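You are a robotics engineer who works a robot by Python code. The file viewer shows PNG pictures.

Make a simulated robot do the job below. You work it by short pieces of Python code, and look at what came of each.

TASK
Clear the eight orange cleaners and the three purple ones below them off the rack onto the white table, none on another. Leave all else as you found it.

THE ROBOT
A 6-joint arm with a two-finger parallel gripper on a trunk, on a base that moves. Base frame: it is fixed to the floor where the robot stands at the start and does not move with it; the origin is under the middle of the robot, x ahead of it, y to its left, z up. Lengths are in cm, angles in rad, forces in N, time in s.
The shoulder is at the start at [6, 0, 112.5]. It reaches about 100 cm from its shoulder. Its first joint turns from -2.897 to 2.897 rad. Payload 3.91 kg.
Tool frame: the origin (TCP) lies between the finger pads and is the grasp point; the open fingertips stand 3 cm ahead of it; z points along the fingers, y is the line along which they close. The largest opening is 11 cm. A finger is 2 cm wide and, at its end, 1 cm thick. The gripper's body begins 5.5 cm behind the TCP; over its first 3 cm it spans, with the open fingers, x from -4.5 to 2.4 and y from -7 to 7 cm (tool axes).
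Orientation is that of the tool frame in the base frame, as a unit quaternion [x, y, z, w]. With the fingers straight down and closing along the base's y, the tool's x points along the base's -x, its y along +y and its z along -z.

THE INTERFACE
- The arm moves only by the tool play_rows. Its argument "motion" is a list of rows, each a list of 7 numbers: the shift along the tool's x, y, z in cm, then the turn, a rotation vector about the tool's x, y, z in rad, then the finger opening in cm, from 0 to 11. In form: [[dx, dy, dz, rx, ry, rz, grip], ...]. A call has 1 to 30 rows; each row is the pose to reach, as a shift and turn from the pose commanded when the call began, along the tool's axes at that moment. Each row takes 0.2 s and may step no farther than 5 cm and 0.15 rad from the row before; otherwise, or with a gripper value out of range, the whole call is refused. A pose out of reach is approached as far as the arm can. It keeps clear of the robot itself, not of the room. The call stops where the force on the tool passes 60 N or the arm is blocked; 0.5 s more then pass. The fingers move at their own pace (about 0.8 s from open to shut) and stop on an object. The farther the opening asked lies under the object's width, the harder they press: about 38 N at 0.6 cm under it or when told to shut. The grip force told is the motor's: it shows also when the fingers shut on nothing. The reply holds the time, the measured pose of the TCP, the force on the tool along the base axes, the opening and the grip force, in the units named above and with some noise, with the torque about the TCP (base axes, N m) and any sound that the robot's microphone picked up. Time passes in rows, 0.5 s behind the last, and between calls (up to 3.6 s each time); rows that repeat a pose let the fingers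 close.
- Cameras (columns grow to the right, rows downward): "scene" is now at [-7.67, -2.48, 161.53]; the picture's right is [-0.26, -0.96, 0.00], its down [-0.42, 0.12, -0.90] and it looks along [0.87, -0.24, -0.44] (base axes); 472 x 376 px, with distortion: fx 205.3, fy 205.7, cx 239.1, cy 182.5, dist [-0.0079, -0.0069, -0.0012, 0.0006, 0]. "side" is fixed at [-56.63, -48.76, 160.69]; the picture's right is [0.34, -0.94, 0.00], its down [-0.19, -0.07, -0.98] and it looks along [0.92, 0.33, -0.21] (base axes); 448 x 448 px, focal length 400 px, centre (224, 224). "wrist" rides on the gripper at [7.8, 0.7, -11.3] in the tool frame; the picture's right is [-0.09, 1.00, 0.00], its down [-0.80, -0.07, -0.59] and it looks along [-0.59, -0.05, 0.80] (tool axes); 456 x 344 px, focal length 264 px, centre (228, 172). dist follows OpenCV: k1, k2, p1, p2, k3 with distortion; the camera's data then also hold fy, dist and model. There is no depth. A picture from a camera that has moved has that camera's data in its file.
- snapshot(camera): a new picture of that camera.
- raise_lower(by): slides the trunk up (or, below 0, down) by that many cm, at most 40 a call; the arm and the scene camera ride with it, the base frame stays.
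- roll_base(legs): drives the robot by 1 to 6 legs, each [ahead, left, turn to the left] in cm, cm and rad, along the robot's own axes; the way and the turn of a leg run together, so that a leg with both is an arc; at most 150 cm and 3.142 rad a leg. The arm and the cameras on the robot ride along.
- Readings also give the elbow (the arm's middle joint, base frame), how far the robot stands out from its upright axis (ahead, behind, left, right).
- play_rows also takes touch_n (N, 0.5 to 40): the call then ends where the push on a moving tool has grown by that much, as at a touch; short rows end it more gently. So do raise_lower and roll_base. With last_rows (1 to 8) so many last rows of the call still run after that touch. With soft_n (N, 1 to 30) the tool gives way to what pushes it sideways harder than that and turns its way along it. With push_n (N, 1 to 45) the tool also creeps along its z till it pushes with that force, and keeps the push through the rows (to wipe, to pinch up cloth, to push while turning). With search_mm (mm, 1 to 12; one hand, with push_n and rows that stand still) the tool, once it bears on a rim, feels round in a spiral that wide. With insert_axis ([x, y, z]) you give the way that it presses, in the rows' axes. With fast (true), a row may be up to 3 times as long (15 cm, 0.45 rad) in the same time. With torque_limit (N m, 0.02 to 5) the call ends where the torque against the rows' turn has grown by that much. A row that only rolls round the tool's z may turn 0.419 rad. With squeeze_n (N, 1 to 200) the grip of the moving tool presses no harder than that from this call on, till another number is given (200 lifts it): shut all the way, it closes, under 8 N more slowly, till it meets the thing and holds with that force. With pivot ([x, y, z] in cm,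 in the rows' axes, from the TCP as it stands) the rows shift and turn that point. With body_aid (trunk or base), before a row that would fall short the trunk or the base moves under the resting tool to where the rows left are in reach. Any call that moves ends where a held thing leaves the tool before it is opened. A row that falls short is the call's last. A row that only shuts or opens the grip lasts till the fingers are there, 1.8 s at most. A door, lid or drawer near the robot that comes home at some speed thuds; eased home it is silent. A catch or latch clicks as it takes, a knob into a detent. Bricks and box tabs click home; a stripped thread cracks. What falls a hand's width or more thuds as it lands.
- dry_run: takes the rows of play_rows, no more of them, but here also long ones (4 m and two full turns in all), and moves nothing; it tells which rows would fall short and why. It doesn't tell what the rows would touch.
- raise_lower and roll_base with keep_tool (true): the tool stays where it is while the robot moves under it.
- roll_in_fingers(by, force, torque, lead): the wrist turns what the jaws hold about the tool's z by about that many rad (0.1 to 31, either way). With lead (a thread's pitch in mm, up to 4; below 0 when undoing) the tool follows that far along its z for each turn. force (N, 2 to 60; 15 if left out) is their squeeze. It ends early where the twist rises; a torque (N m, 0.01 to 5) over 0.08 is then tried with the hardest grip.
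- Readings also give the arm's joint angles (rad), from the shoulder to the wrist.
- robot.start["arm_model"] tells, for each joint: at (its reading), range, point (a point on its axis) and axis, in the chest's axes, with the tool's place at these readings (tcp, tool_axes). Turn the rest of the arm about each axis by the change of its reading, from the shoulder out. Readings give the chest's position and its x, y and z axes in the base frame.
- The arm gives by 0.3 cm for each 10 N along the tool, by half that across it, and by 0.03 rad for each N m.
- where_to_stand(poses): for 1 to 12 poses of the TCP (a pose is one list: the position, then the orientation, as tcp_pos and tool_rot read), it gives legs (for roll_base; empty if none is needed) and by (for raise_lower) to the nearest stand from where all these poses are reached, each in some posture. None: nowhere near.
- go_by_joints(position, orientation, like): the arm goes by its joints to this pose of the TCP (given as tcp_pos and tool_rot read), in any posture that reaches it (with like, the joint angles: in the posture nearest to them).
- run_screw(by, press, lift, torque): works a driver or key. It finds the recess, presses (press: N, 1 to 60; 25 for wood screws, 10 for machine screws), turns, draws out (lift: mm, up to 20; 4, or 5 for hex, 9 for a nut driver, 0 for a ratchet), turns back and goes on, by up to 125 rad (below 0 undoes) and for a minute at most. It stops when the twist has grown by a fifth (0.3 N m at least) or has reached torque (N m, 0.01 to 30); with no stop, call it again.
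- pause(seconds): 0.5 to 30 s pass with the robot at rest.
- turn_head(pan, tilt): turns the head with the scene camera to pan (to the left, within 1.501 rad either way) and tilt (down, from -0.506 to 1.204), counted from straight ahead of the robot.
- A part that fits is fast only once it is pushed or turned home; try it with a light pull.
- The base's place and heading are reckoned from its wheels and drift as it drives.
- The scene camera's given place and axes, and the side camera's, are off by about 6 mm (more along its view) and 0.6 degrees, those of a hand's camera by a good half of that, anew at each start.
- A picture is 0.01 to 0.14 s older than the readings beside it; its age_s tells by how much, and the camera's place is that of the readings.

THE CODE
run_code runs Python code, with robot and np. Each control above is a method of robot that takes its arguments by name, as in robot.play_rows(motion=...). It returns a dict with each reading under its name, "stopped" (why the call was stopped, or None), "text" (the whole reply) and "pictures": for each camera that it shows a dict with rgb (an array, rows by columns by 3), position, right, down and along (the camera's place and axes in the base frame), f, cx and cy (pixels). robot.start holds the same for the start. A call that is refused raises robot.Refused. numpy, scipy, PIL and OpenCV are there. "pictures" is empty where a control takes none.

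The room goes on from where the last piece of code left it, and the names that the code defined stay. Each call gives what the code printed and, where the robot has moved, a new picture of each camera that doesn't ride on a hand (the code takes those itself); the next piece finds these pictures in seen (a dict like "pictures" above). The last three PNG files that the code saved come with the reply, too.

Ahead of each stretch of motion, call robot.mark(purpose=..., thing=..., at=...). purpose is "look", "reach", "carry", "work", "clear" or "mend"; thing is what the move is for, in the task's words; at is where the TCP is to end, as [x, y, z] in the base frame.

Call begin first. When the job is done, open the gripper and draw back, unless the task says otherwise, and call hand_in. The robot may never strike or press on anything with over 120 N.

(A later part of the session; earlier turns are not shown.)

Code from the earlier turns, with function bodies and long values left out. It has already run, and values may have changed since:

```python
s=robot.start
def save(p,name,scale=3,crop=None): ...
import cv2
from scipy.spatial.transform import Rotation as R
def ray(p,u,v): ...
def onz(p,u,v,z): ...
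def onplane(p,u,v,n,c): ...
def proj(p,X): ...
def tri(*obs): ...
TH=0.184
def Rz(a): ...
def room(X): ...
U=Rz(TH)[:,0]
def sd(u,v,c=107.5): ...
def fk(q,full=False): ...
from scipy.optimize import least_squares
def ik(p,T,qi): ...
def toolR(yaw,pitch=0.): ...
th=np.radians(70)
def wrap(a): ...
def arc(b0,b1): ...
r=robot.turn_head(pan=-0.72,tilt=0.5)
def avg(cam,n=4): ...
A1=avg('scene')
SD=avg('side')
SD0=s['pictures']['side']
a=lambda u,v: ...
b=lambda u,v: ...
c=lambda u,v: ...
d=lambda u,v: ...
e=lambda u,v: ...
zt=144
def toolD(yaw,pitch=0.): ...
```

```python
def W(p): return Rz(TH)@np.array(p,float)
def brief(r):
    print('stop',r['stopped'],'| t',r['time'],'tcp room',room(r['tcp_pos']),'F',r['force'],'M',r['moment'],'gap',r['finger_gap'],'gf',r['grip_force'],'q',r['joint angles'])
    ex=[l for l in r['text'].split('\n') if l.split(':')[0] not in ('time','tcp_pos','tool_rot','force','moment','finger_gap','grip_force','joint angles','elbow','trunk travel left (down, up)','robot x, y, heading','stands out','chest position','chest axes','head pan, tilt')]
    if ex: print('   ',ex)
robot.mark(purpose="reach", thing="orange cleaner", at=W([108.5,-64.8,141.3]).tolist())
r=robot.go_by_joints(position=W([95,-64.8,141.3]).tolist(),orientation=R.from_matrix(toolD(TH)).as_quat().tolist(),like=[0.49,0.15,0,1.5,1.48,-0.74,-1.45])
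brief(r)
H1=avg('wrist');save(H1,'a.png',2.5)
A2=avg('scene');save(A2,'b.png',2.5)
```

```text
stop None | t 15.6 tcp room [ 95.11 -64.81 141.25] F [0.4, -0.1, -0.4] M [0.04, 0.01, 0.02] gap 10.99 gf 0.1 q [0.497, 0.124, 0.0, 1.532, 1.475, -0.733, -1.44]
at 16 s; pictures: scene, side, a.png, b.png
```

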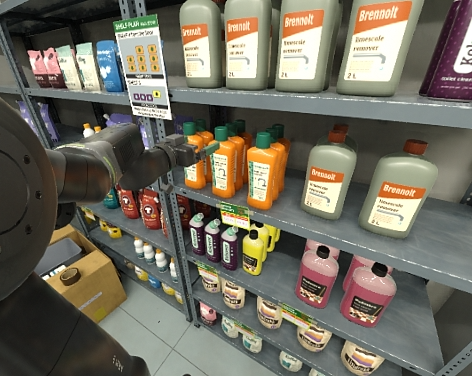

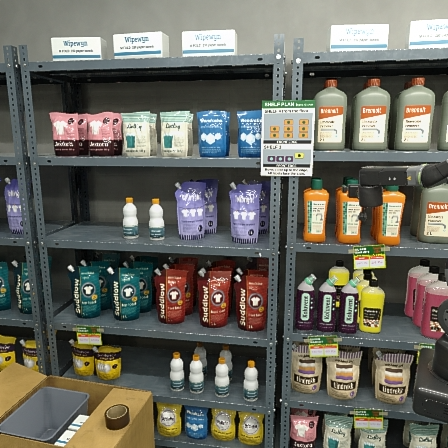

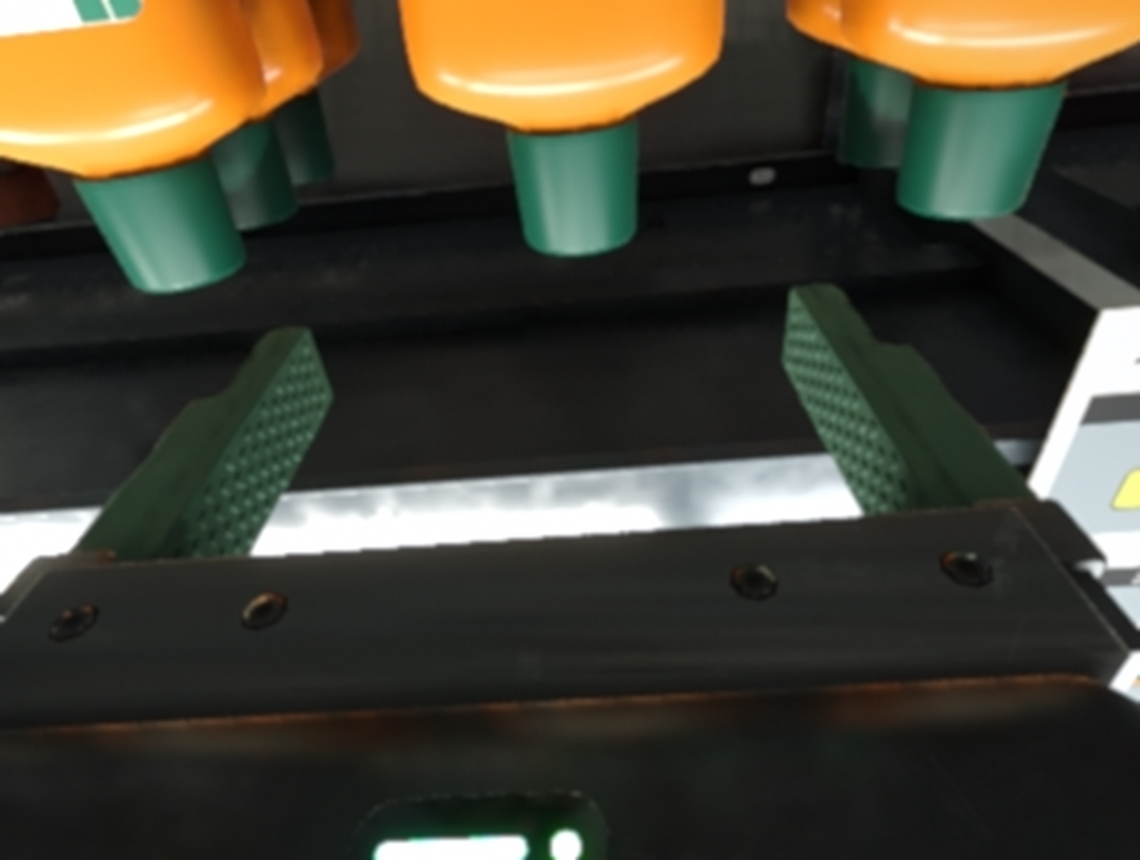

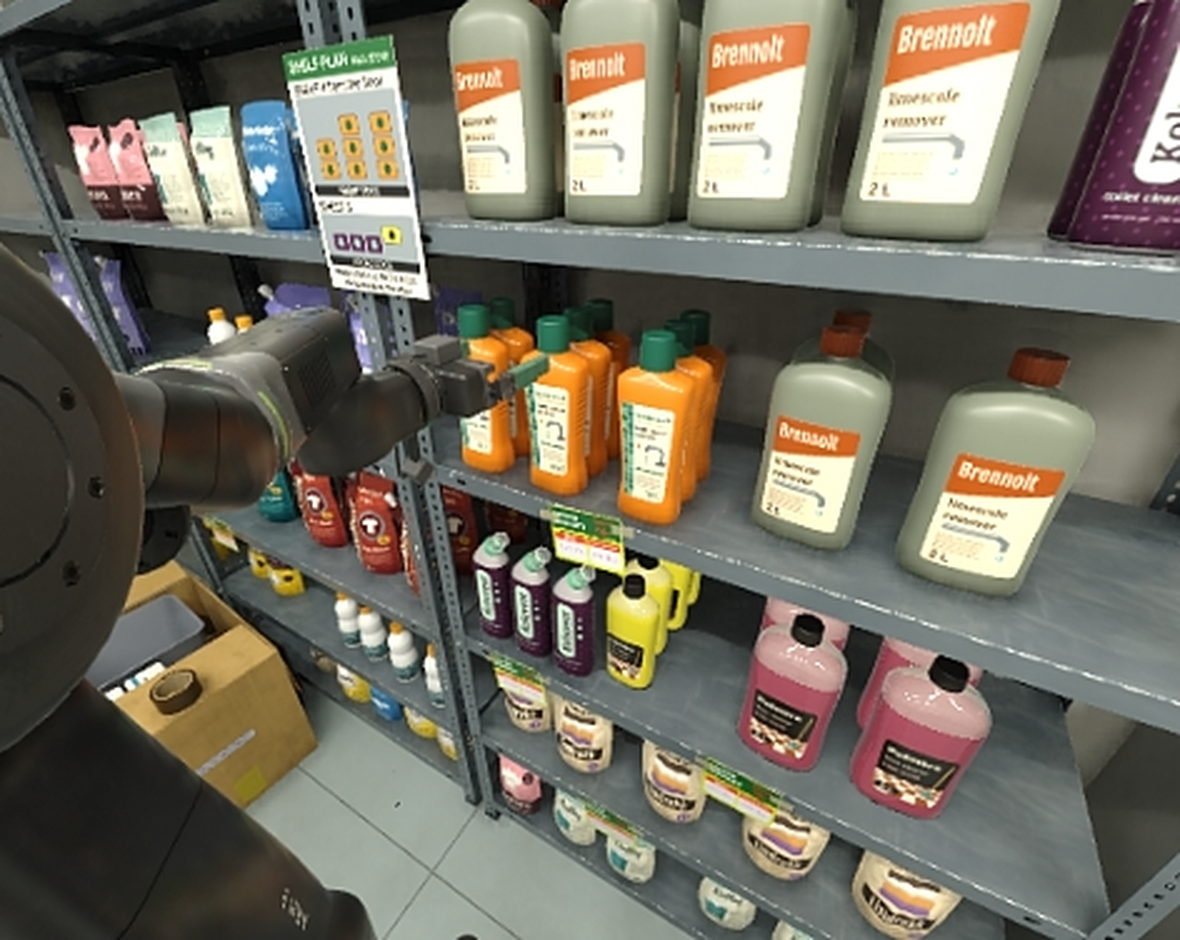

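```python
def pose(r): return np.array(r['tcp_pos'],float),R.from_quat(r['tool_rot']).as_matrix()
p,T=pose(r)
for l in ([1,-5.5,3],[-1,-5.5,3],[1,5.5,3],[-1,5.5,3]): print(l,proj(H1,p+T@l)*2.5,proj(A2,p+T@l)*2.5,proj(SD,p+T@l))
h=lambda u,v:(H1,u/2.5,v/2.5)
for n,o in dict(L1=(a(196,148),h(960,203)),M1=(a(452,183),h(580,240)),R1=(a(791,235),h(187,272))).items():
    X,er=tri(*o);print(n,room(X),er)
X,_=tri(a(452,183),h(580,240));uu=X@U
for n,o in dict(tl=h(524,242),tr=h(636,235),bl=h(508,130),br=h(638,121),sl=h(414,80),sr=h(723,52)).items(): print(n,room(onplane(*o,U,uu)))
print(room(onplane(*h(580,256),U,uu-2.2)),room(onplane(*h(573,133),U,uu-2.25)), room(onplane(*h(580,472),U,104)))
SD2=avg('side');save(SD2,'a.png',9,(300,145,410,250));save(A2,'b.png',10,(150,110,260,200))
```

```text
[1, -5.5, 3] [[336.56 319.22]] [[547.22 369.56]] [[373.75 193.2 ]]
[-1, -5.5, 3] [[359.46 388.5 ]] [[546.46 353.59]] [[374.15 188.09]]
[1, 5.5, 3] [[797.79 281.72]] [[477.49 355.96]] [[344.58 192.57]]
[-1, 5.5, 3] [[788.55 356.12]] [[475.77 340.93]] [[344.91 187.51]]
L1 [109.41 -49.52 143.01] [0.25, 0.25]
M1 [109.08 -64.34 143.08] [0.23, 0.23]
R1 [109.03 -80.41 142.94] [0.18, 0.18]
tl [109.08 -66.71 142.78]
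tr [109.08 -62.29 142.89]
bl [109.08 -66.74 138.64]
br [109.08 -62.1  138.75]
sl [109.08 -69.73 136.76]
sr [109.08 -59.19 136.86]
[106.88 -64.5  142.67] [106.83 -64.39 138.46] [104.   -65.17 150.53]
at 16 s; pictures: a.png, b.png
```

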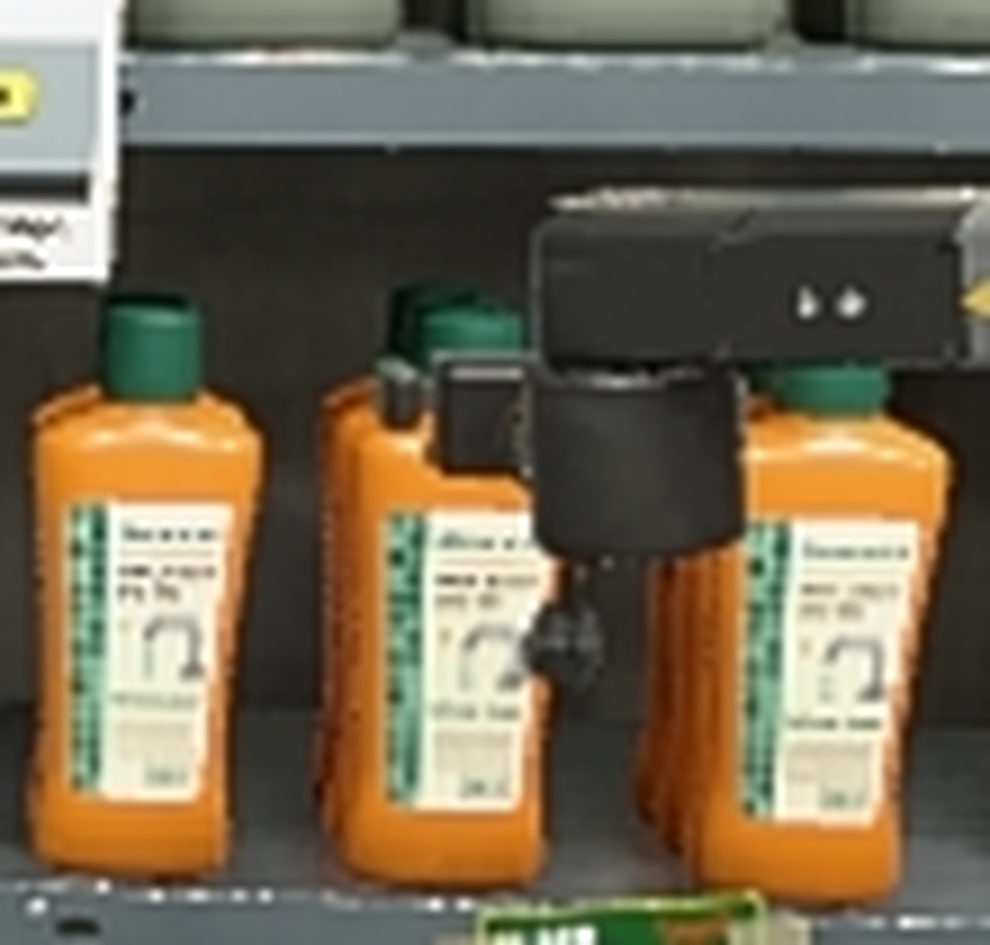

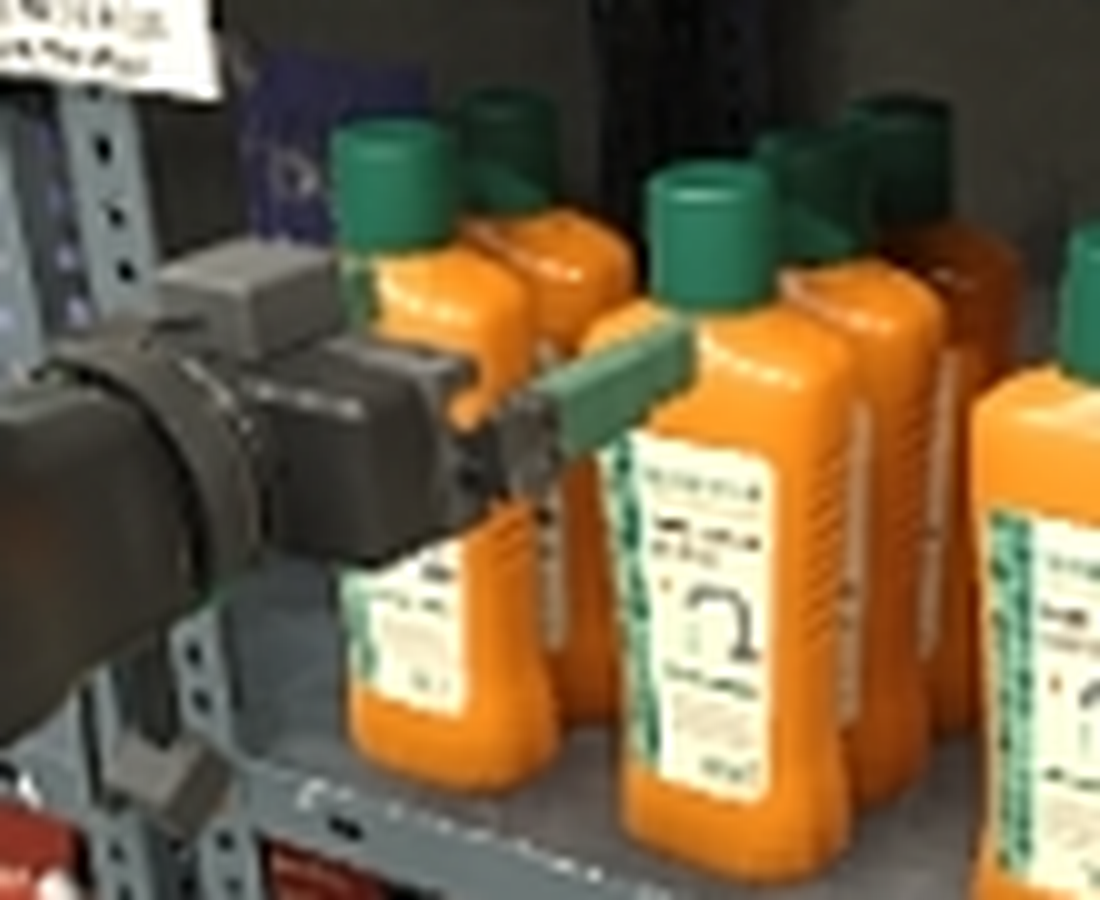

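```python
from scipy.spatial.transform import Slerp
from scipy.ndimage import gaussian_filter1d
def path_rows(r,wps,g0,step=3.5,smooth=0.8,nmin=2):
    """wps: (pos base frame, rotation or None, grip); eased, corner-rounded rows relative to the present pose"""
    p0,T0=pose(r);P=[p0];Ts=[T0];G=[g0]
    for p,T,g in wps: P.append(np.array(p,float));Ts.append(Ts[-1] if T is None else T);G.append(g)
    L=[0.]
    for i in range(1,len(P)):
        L.append(L[-1]+max(np.linalg.norm(P[i]-P[i-1]),R.from_matrix(Ts[i-1].T@Ts[i]).magnitude()*34,1e-3))
    ss=np.linspace(0,L[-1],600);PP=np.stack([np.interp(ss,L,np.array(P)[:,k]) for k in range(3)],1)
    if len(P)>2 and smooth>0:
        ext=np.vstack([2*PP[0]-PP[:0:-1],PP,2*PP[-1]-PP[-2::-1]]);PP=gaussian_filter1d(ext,smooth/(ss[1]),axis=0)[599:1199]
    sl=Slerp(L,R.from_matrix(Ts))
    for n in range(nmin,31):
        wv=np.array([min(1,(i+0.8)/3,(n-i-0.2)/3) for i in range(n)])
        if wv.sum()*step>=L[-1]: break
    st=np.minimum(np.cumsum(wv)/wv.sum()*L[-1],L[-1]);rows=[]
    for x in st:
        p=np.array([np.interp(x,ss,PP[:,k]) for k in range(3)])
        rows.append([*(T0.T@(p-p0)),*R.from_matrix(T0.T@sl(x).as_matrix()).as_rotvec(),np.interp(x,L,G)])
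    return [[float(v) for v in row] for row in rows]
rows=path_rows(r,[(W([101,-64.0,140.6]),toolD(TH),7.5),(W([109.0,-64.0,140.6]),None,7.5)],9,step=3)
r=robot.play_rows(motion=rows);brief(r);print(r['pictures'].keys())
H2=avg('wrist',2);save(H2,'a.png',2.5)
A3=avg('scene',2);save(A3,'b.png',10,(160,100,270,190))
```

```text
stop None | t 18.4 tcp room [108.91 -64.09 140.66] F [0.4, -0.8, 0.7] M [0.01, 0.02, 0.01] gap 7.51 gf 0.0 q [0.679, 0.387, 0.0, 1.239, 1.475, -0.55, -1.463]
    ["joints allow a turn about the tool's z of: [4.363, -1.571]"]
dict_keys([])
at 18 s; pictures: scene, side, a.png, b.png
```

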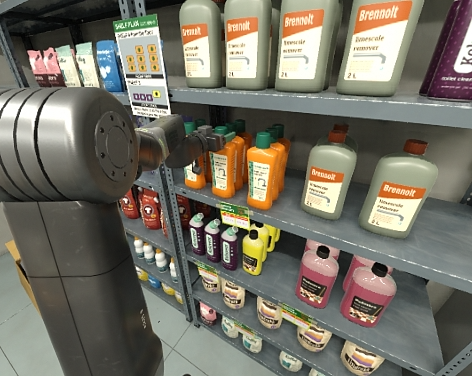

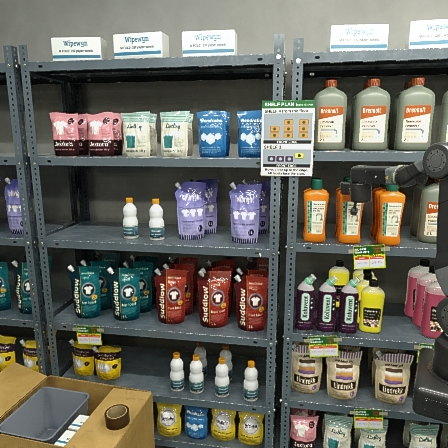

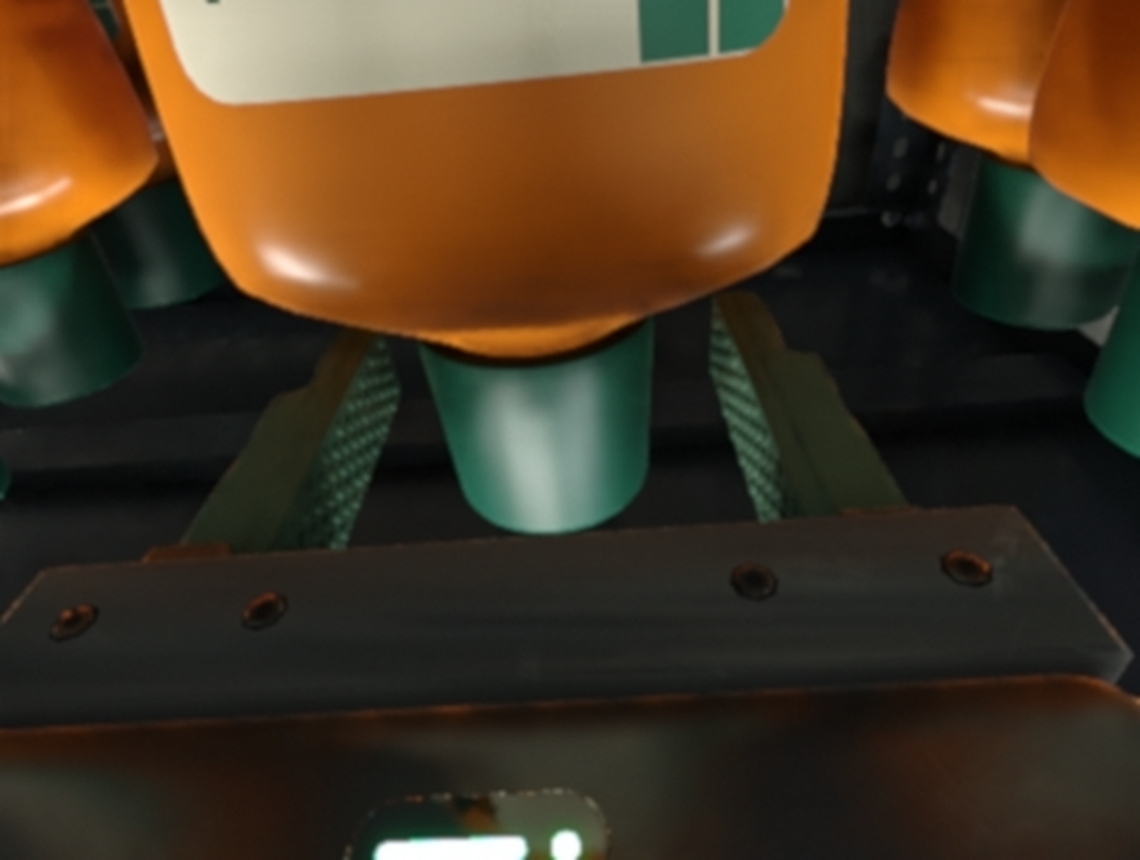

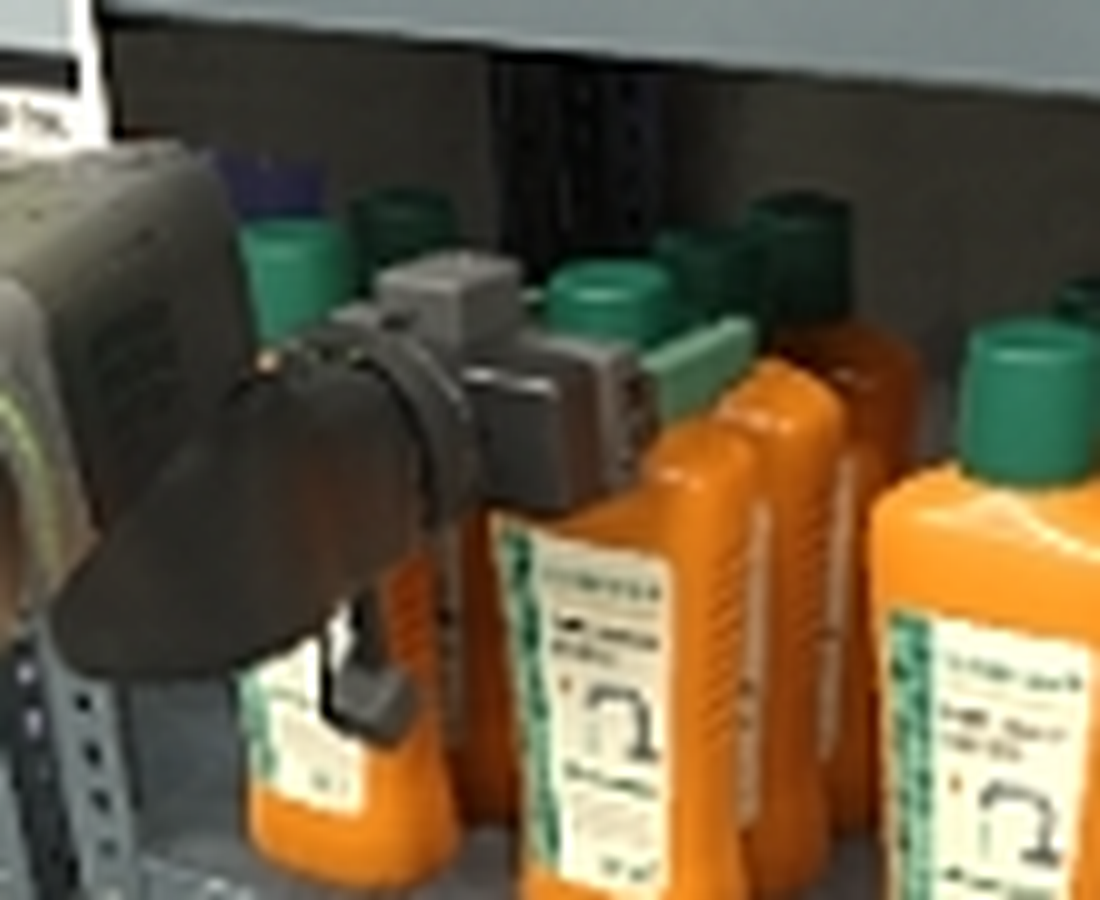

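```python
rH2=r
r=robot.play_rows(motion=[[0,0,0,0,0,0,0]]);brief(r)
if 3.8<r['finger_gap']<5:
    robot.mark(purpose="carry", thing="orange cleaner", at=W([-95,-222,103]).tolist())
    rows=path_rows(r,[(W([108.6,-64.1,142.8]),toolD(TH),0),(W([93,-64.1,143.0]),None,0)],0,step=2.6,smooth=0.5)
    r=robot.play_rows(motion=rows);brief(r)
H3=avg('wrist',2);save(H3,'a.png',2.5)
A3=avg('scene',2);save(A3,'b.png',7,(130,100,290,230))
```

```text
stop None | t 19.5 tcp room [108.96 -64.13 140.67] F [-0.3, -1.5, 0.1] M [-0.04, -0.01, 0.01] gap 4.57 gf 37.9 q [0.681, 0.387, 0.0, 1.237, 1.484, -0.548, -1.473]
    ['mean force: [-0.01, -0.68, 0.34]', "joints allow a turn about the tool's z of: [4.363, -1.571]"]
stop None | t 21.9 tcp room [ 93.02 -64.2  142.91] F [-0.4, 0.7, -8.2] M [-0.07, 0.25, -0.01] gap 4.55 gf 37.7 q [0.456, 0.079, 0.0, 1.525, 1.545, -0.764, -1.527]
    ["joints allow a turn about the tool's z of: [4.538, -1.396]"]
at 22 s; pictures: scene, side, a.png, b.png
```

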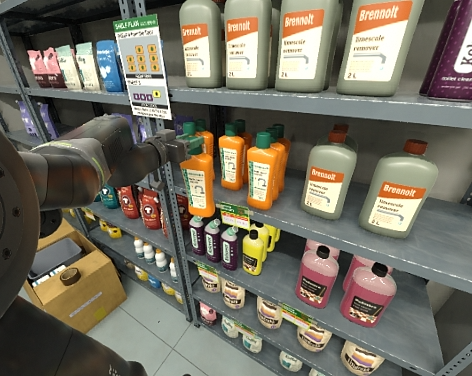

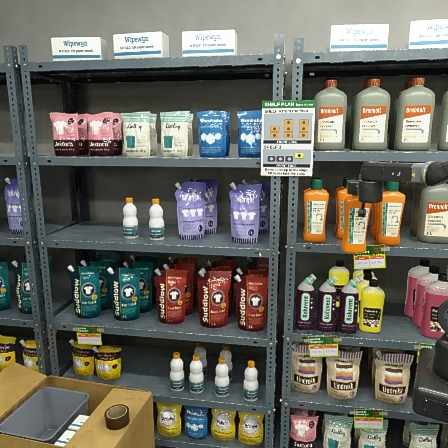

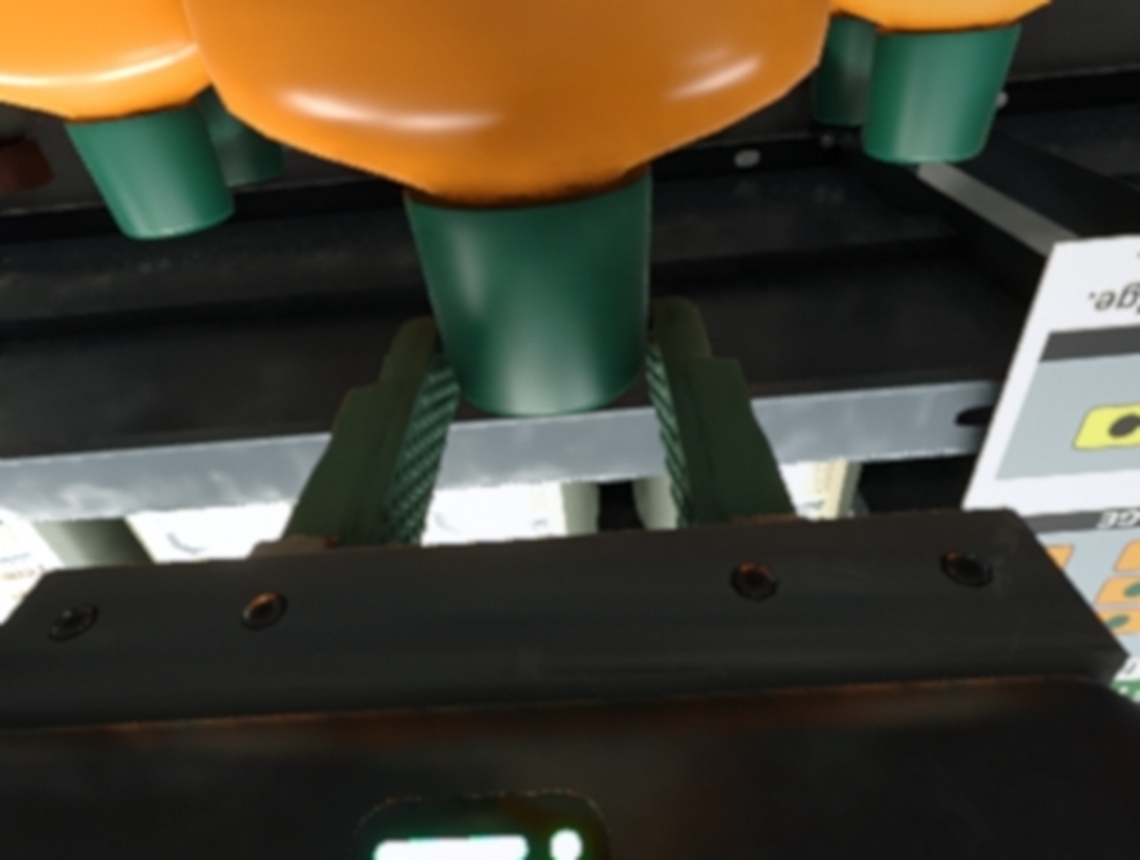

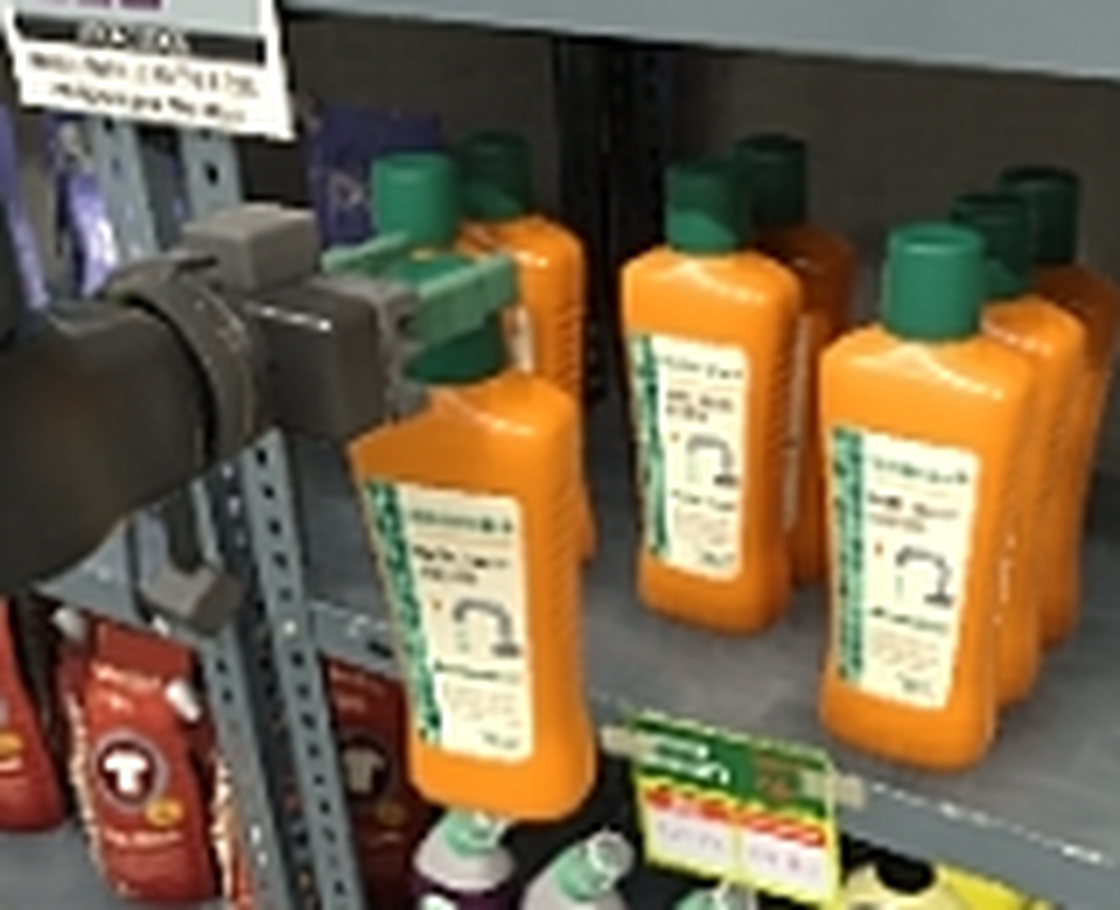

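```python
x=robot.snapshot(camera='wrist');H4=x['pictures']['wrist'];print({k:v for k,v in x.items() if k!='pictures'})
save(H4,'a.png',2.5)
save(seen['scene'],'b.png',10,(150,120,250,230))
save(seen['side'],'c.png',9,(300,155,410,275))
```

```text
{'stopped': None, 'text': 'taken', 'taken': ''}
at 22 s; pictures: a.png, b.png, c.png
```

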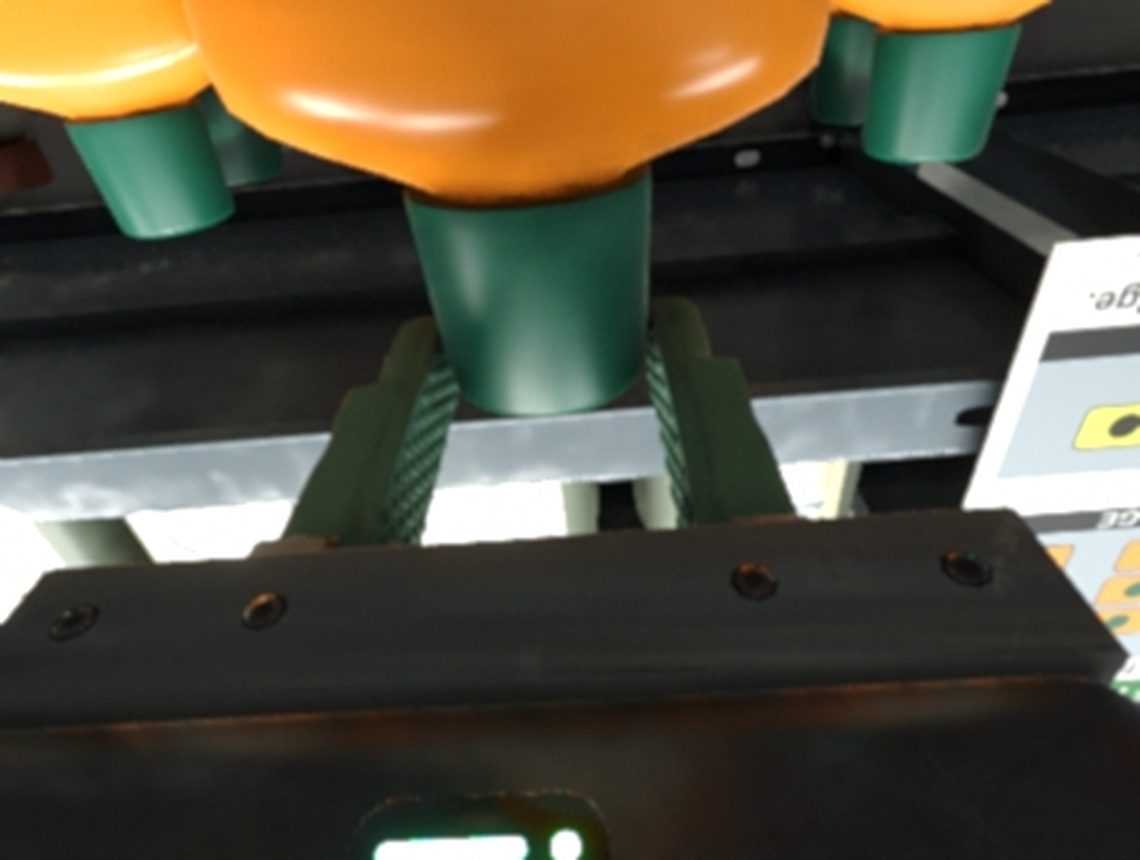

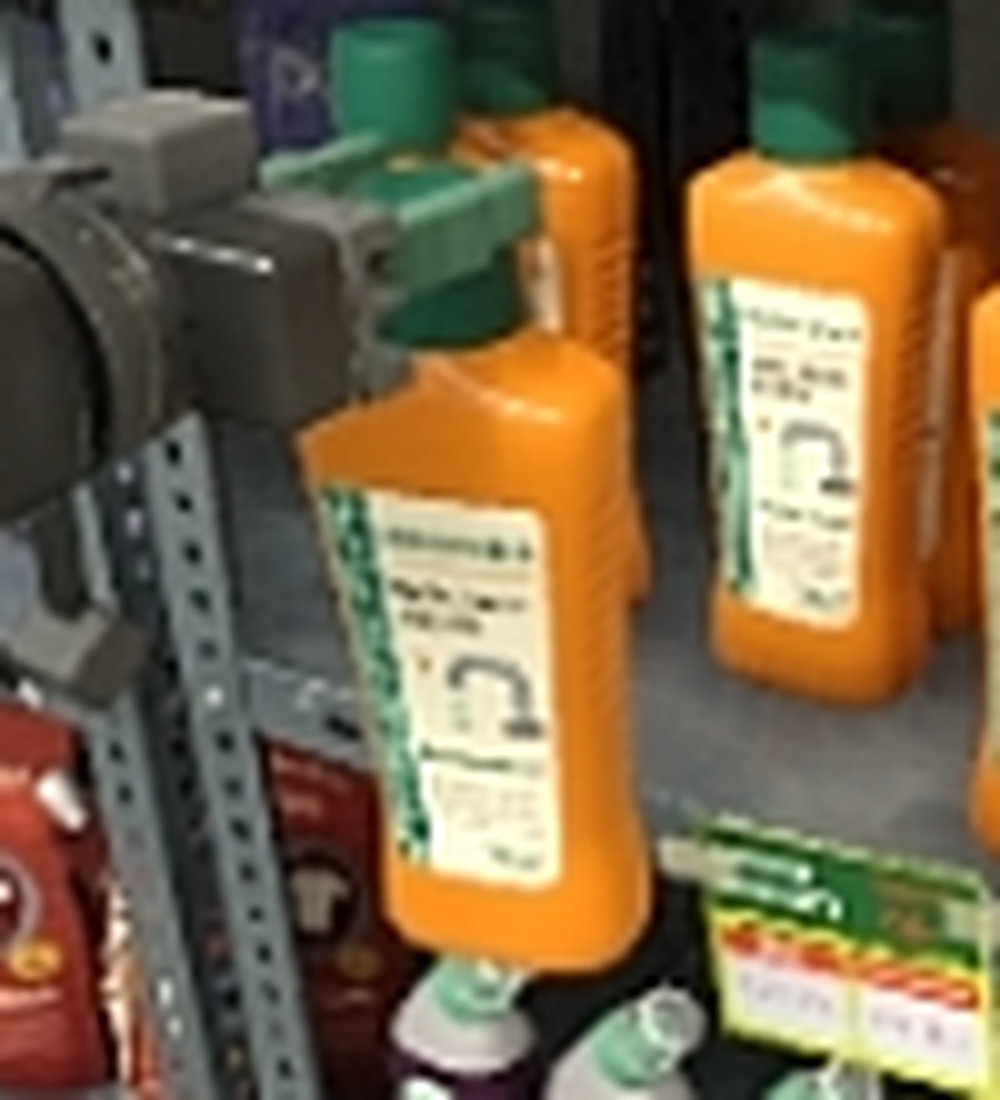

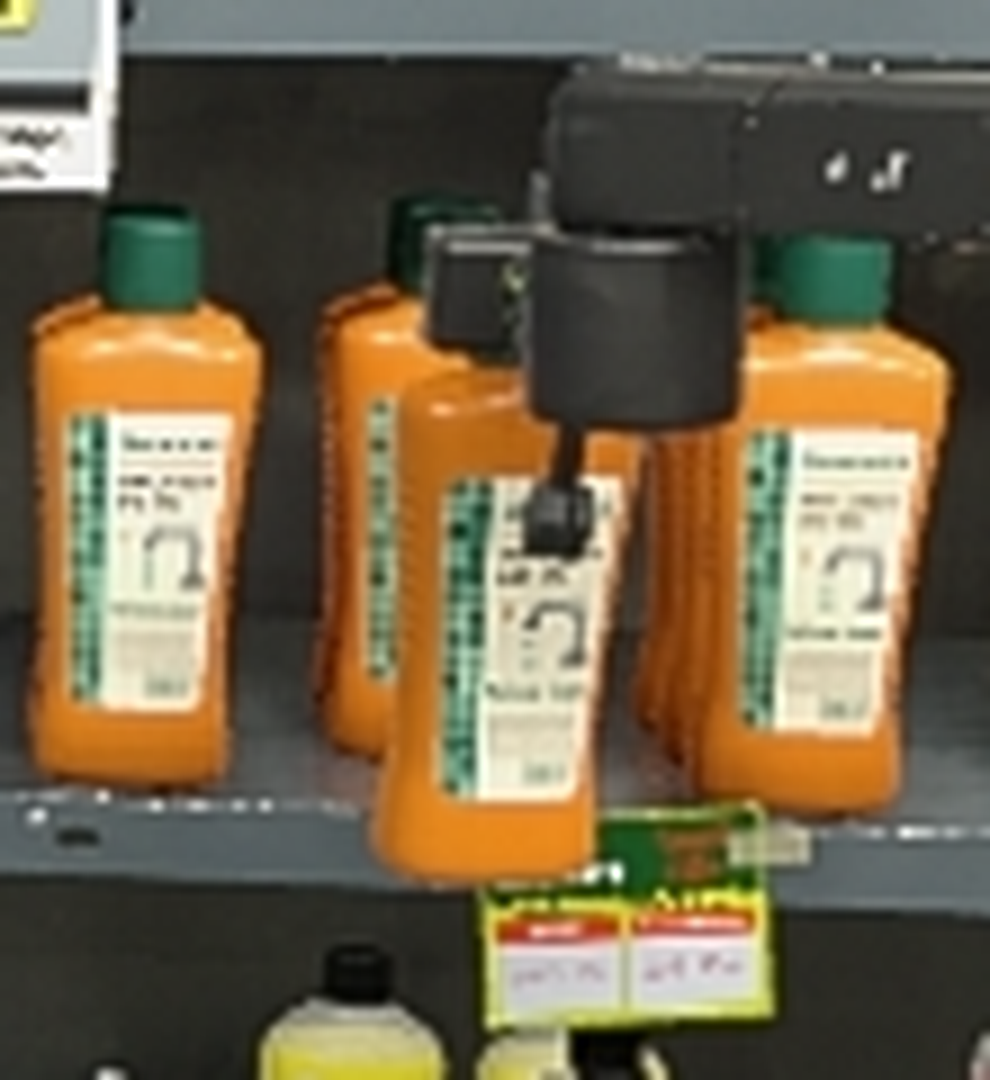

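```python
def capres(P,c,ax,side,top,bot,rad=2.3,hh=4.15):
    """c: top centre, ax: axis up"""
    out=[]
    for u,v in side:
        o,d=ray(P,u/2.5,v/2.5);n=np.cross(d,ax);n/=np.linalg.norm(n);out.append(abs((c-o)@n)-rad)
    for l,cc,rr in ((top,c,rad-0.1),(bot,c-ax*hh,rad)):
        for u,v in l:
            X=onplane(P,u/2.5,v/2.5,ax,cc@ax);o,d=ray(P,u/2.5,v/2.5);out.append((np.linalg.norm(X-cc)-rr)*abs(d@ax))
    return out
for P,rr,side,top,bot,tl in ((H2,rH2,[(421,347),(462,490),(654,322),(648,470)],[(555,533),(500,525),(610,518)],[(530,367),(470,362),(600,353)],[0]),
      (H4,r,[(406,200),(440,325),(651,172),(650,300)],[(545,414),(490,406),(605,402)],[(530,208),(460,208),(600,194)],[0,6,11,16])):
    p,T=pose(rr)
    for t in tl:
        ax=T@[-np.cos(np.radians(t)),0,-np.sin(np.radians(t))]
        f=least_squares(lambda x:capres(P,p+T@x,ax,side,top,bot),[-1,0,1]);print(t,f.x,f.fun)
print(np.abs(H4['rgb'].astype(float)-H3['rgb']).mean())
g=lambda P:cv2.cvtColor(P['rgb'],cv2.COLOR_RGB2GRAY).astype(np.float32)[20:120,150:280]
print(cv2.phaseCorrelate(g(H3),g(H4)))
for n,o in dict(TL=((seen['scene'],150+32.2,120+48.7),(seen['side'],300+445/9,155+480/9)),BL=((seen['scene'],150+40.5,120+86.5),(seen['side'],300+440/9,155+795/9)),BR=((seen['scene'],150+56.3,120+88.5),(seen['side'],300+578/9,155+802/9)),TR=((seen['scene'],150+54.5,120+50.7),(seen['side'],300+622/9,155+478/9)),
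   TL0=(a(363,383),(SD2,300+388/9,145+513/9)),BL0=(a(390,660),(SD2,300+385/9,145+805/9))).items():
    X,er=tri(*o);print(n,room(X),er)
```

```text
0 [-2.09 -0.49  0.72] [ 0.05 -0.05  0.09 -0.11 -0.   -0.01  0.01 -0.   -0.04  0.03]
0 [-0.58 -0.16 -0.34] [-0.32 -0.4  -0.31 -0.36 -0.6   0.05 -0.27  0.08  0.33  0.29]
6 [-0.41 -0.19 -0.41] [-0.22 -0.36 -0.24 -0.31 -0.51  0.06 -0.2   0.06  0.27  0.25]
11 [-0.23 -0.21 -0.48] [-0.15 -0.35 -0.19 -0.29 -0.45  0.06 -0.16  0.05  0.22  0.22]
16 [-0.02 -0.22 -0.58] [-0.09 -0.34 -0.16 -0.27 -0.4   0.05 -0.13  0.05  0.18  0.21]
10.86783880728954
((0.5292463286945832, 0.023896606482644245), 1.0009047297724971)
TL [ 91.12 -60.76 134.59] [0.6, 0.6]
BL [ 91.4  -61.67 120.65] [0.84, 0.84]
BR [ 92.81 -67.46 120.54] [0.49, 0.49]
TR [ 92.83 -68.18 134.74] [0.46, 0.46]
TL0 [106.57 -60.29 134.67] [0.59, 0.59]
BL0 [105.93 -61.12 120.7 ] [0.88, 0.88]
at 22 s; pictures: none, as the robot has not moved
```

```python
side,top,bot=[(406,200),(440,325),(651,172),(650,300)],[(545,414),(490,406),(605,402)],[(530,208),(460,208),(600,194)]
p,T=pose(r)
for t in (0,4,8,12):
    ax=T@[-np.cos(np.radians(t)),0,-np.sin(np.radians(t))]
    f=least_squares(lambda x:capres(H4,p+T@x,ax,side,top,bot),[-0.5,-0.4,2.5]);print(t,f.x,f.fun)
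r=robot.pause(seconds=0.5);brief(r)
H5=avg('wrist',2);save(H5,'a.png',2.5)
print(cv2.phaseCorrelate(g(H3),g(H5)))
print(np.array(rows))
```

```text
0 [ 0.33 -0.32  1.62] [ 0.05 -0.04  0.03 -0.04 -0.   -0.03  0.03  0.01 -0.02  0.01]
4 [ 0.13 -0.33  1.64] [ 0.12 -0.03  0.07 -0.01 -0.03 -0.07 -0.01  0.05  0.01  0.02]
8 [-0.04 -0.35  1.61] [ 0.17 -0.02  0.11  0.01 -0.05 -0.1  -0.04  0.09  0.03  0.03]
12 [-0.18 -0.36  1.53] [ 0.22 -0.02  0.15  0.03 -0.07 -0.13 -0.08  0.13  0.04  0.04]
stop None | t 22.4 tcp room [ 93.03 -64.19 142.91] F [-0.1, 0.3, -9.8] M [-0.08, 0.24, 0.02] gap 4.55 gf 37.8 q [0.456, 0.079, 0.0, 1.525, 1.543, -0.764, -1.527]
    ['mean force: [0.15, -0.1, -9.83]']
((0.4842815390080517, 0.09813737662497601), 0.9975244067156757)
[[ -0.61   0.01  -0.1   -0.    -0.     0.     0.  ]
 [ -1.86   0.02  -0.45  -0.    -0.     0.     0.  ]
 [ -2.15   0.02  -2.41  -0.    -0.     0.     0.  ]
 [ -2.18   0.01  -4.74  -0.    -0.     0.     0.  ]
 [ -2.2    0.01  -7.08  -0.    -0.     0.     0.  ]
 [ -2.23   0.01  -9.42  -0.    -0.     0.     0.  ]
 [ -2.26   0.   -11.75  -0.    -0.     0.     0.  ]
 [ -2.28  -0.   -13.94  -0.    -0.     0.     0.  ]
 [ -2.29  -0.   -15.34  -0.    -0.     0.     0.  ]
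 [ -2.3   -0.   -15.96  -0.    -0.     0.     0.  ]]
at 22 s; pictures: scene, side, a.png
```

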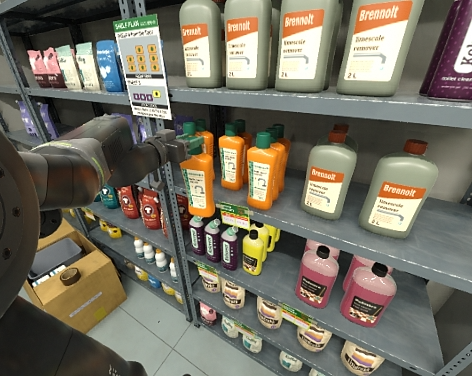

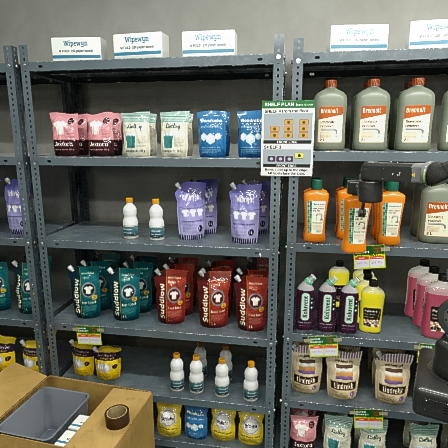

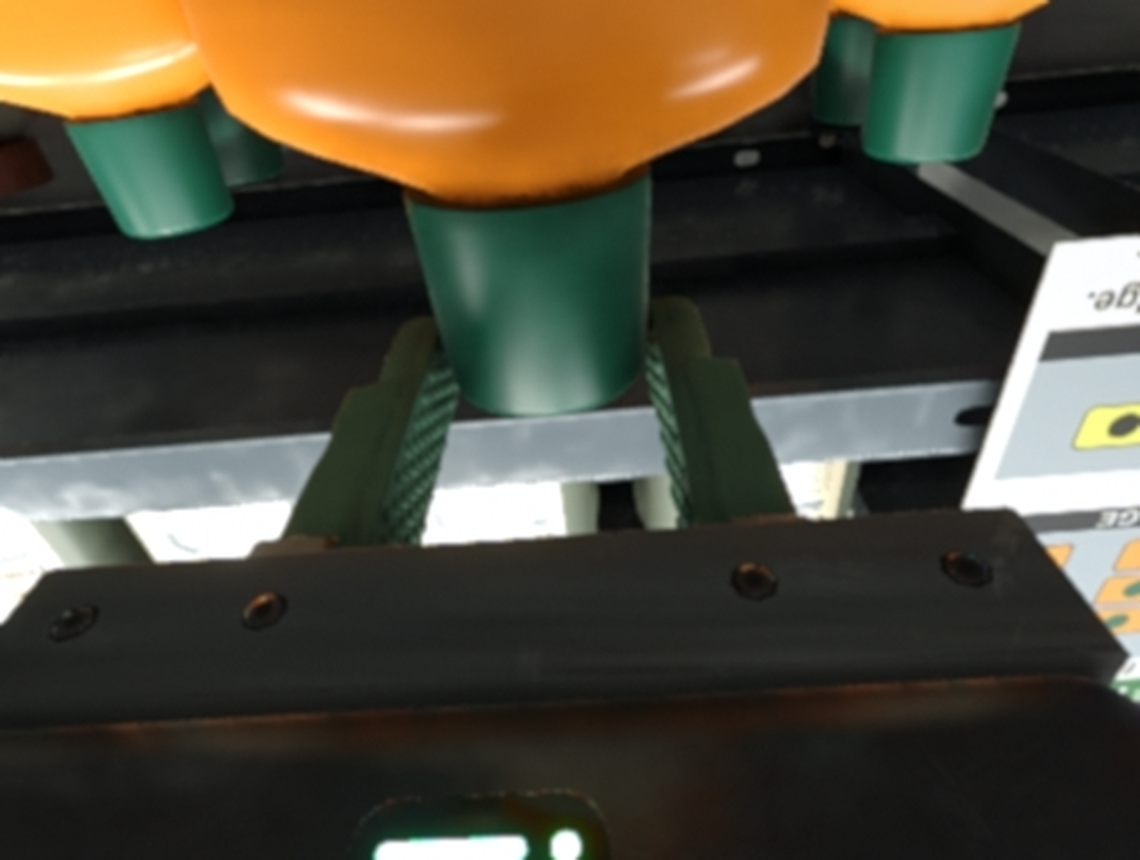

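```python
robot.mark(purpose="mend", thing="orange cleaner", at=W([106,-64.2,142.9]).tolist())
p,T=pose(r)
ss=lambda t:(lambda x:x*x*(3-2*x))(np.clip(t,0,1))
rows=[]
for i in range(1,25):
    dW=W([13*ss((i-3)/21),0,1.5*ss(i/10)]);rows.append([*map(float,T.T@dW),0,0,0,0])
r=robot.play_rows(motion=rows);brief(r)
H6=avg('wrist',2);save(H6,'a.png',2.5)
print(cv2.phaseCorrelate(g(H3),g(H6)))
A3=avg('scene',2);save(A3,'b.png',8,(165,105,305,220))
```

```text
stop None | t 28.3 tcp room [105.84 -64.02 144.54] F [-0.2, -0.4, -8.9] M [-0.04, 0.25, -0.01] gap 4.55 gf 37.8 q [0.668, 0.298, 0.0, 1.244, 1.609, -0.552, -1.616]
    ["joints allow a turn about the tool's z of: [4.538, -1.396]"]
((0.045574862900323865, 0.09003606164372968), 0.7798228539360894)
at 28 s; pictures: scene, side, a.png, b.png
```

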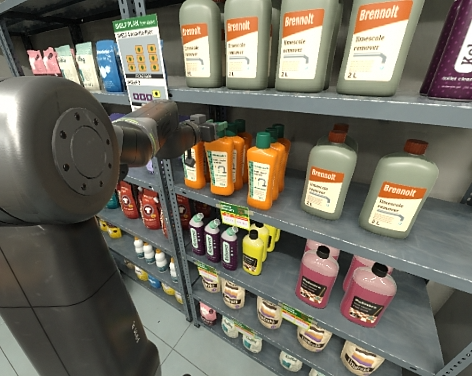

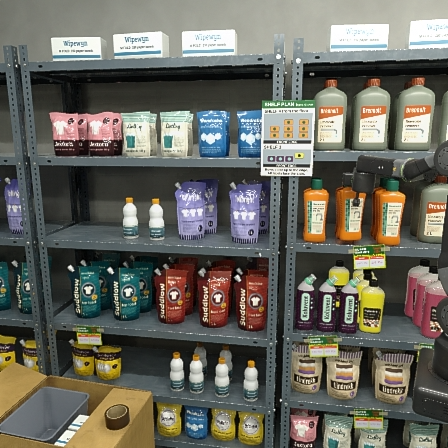

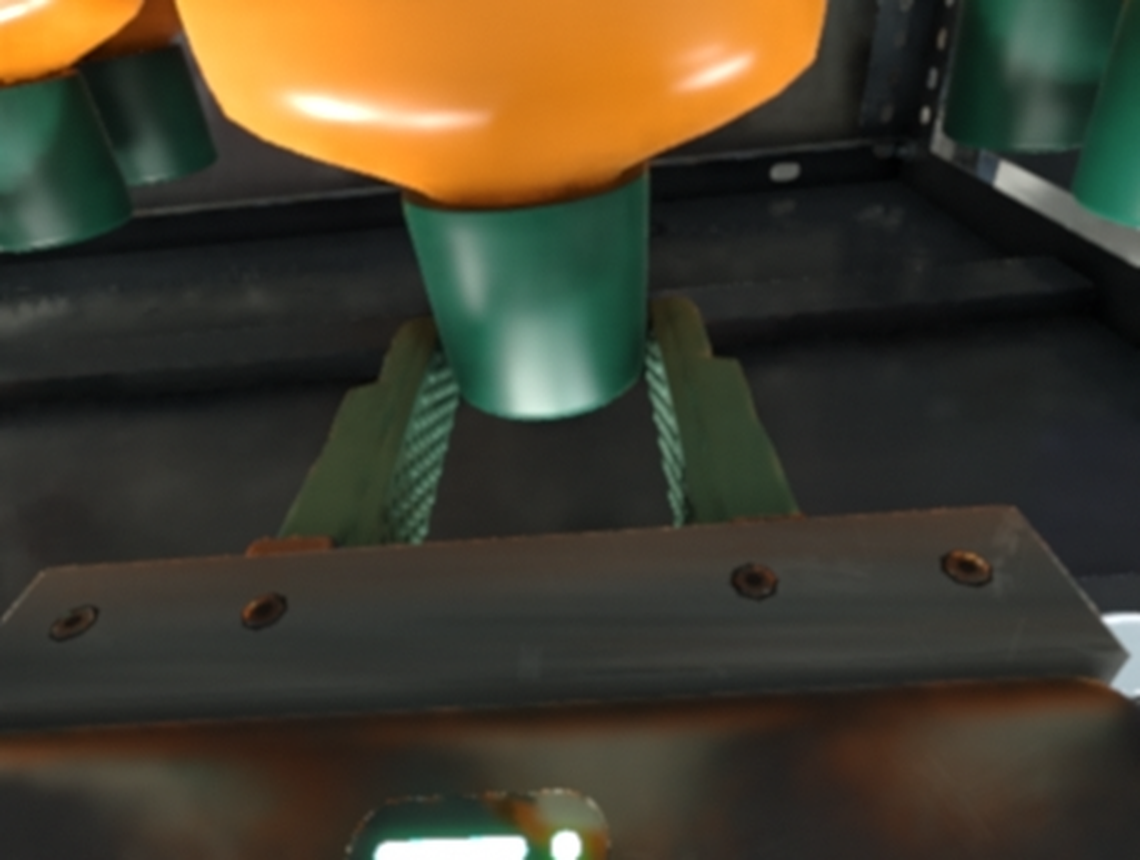

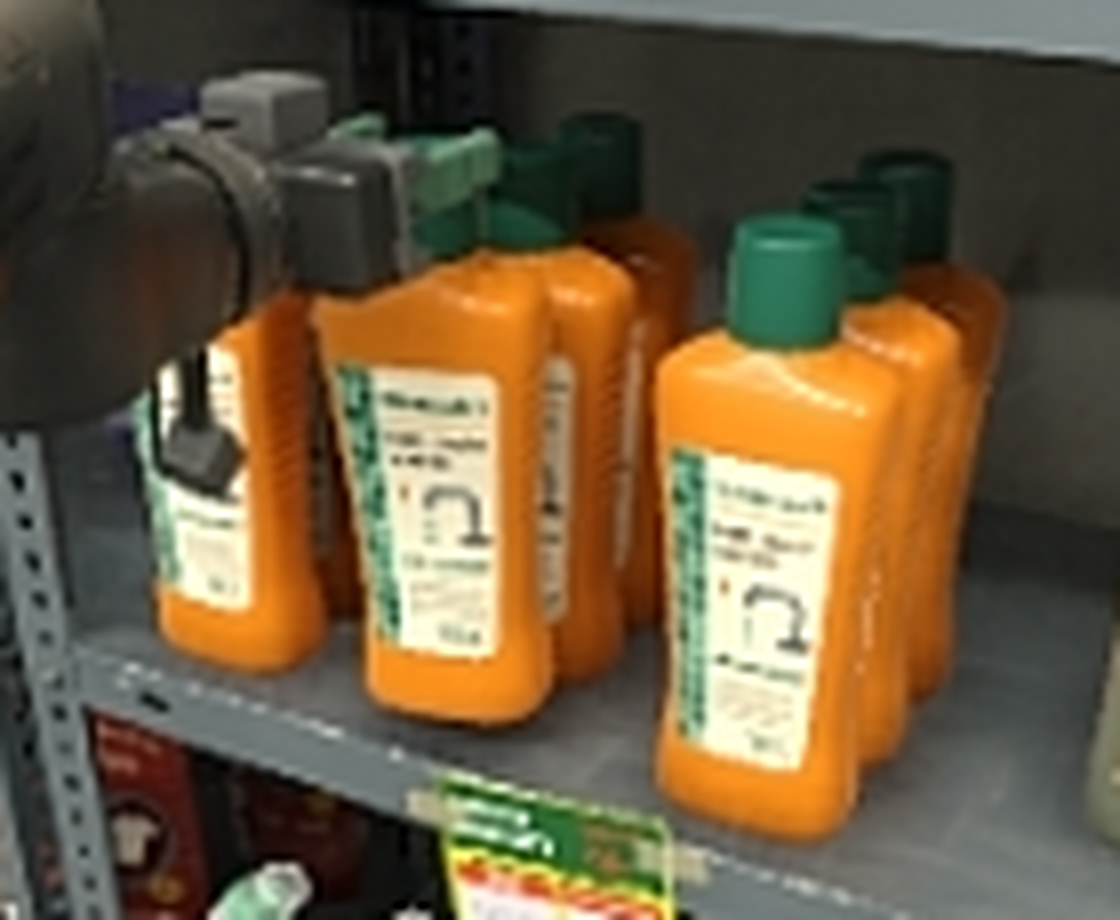

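```python
p,T=pose(r)
rows=[[*map(float,T.T@W([0.7*min(1,i/3),0,-0.35*i])),0,0,0,0] for i in range(1,10)]
r=robot.play_rows(motion=rows,touch_n=22);brief(r)
H6=avg('wrist',2);save(H6,'a.png',2.5)
A3=avg('scene',2);save(A3,'b.png',8,(165,105,305,220))
```

```text
stop stopped in row 9: the force on the tool changed by as much as was asked; the commanded pose now lies on the row's line, as far along as the tool got | t 30.7 tcp room [106.69 -64.16 142.92] F [-0.4, -0.8, -4.8] M [-0.03, 0.1, 0.0] gap 4.55 gf 38.0 q [0.667, 0.323, 0.0, 1.264, 1.518, -0.555, -1.51]
    ["joints allow a turn about the tool's z of: [4.538, -1.396]", "stopped in row 9: the force on the tool changed by as much as was asked; the commanded pose now lies on the row's line, as far along as the tool got"]
at 31 s; pictures: scene, side, a.png, b.png
```

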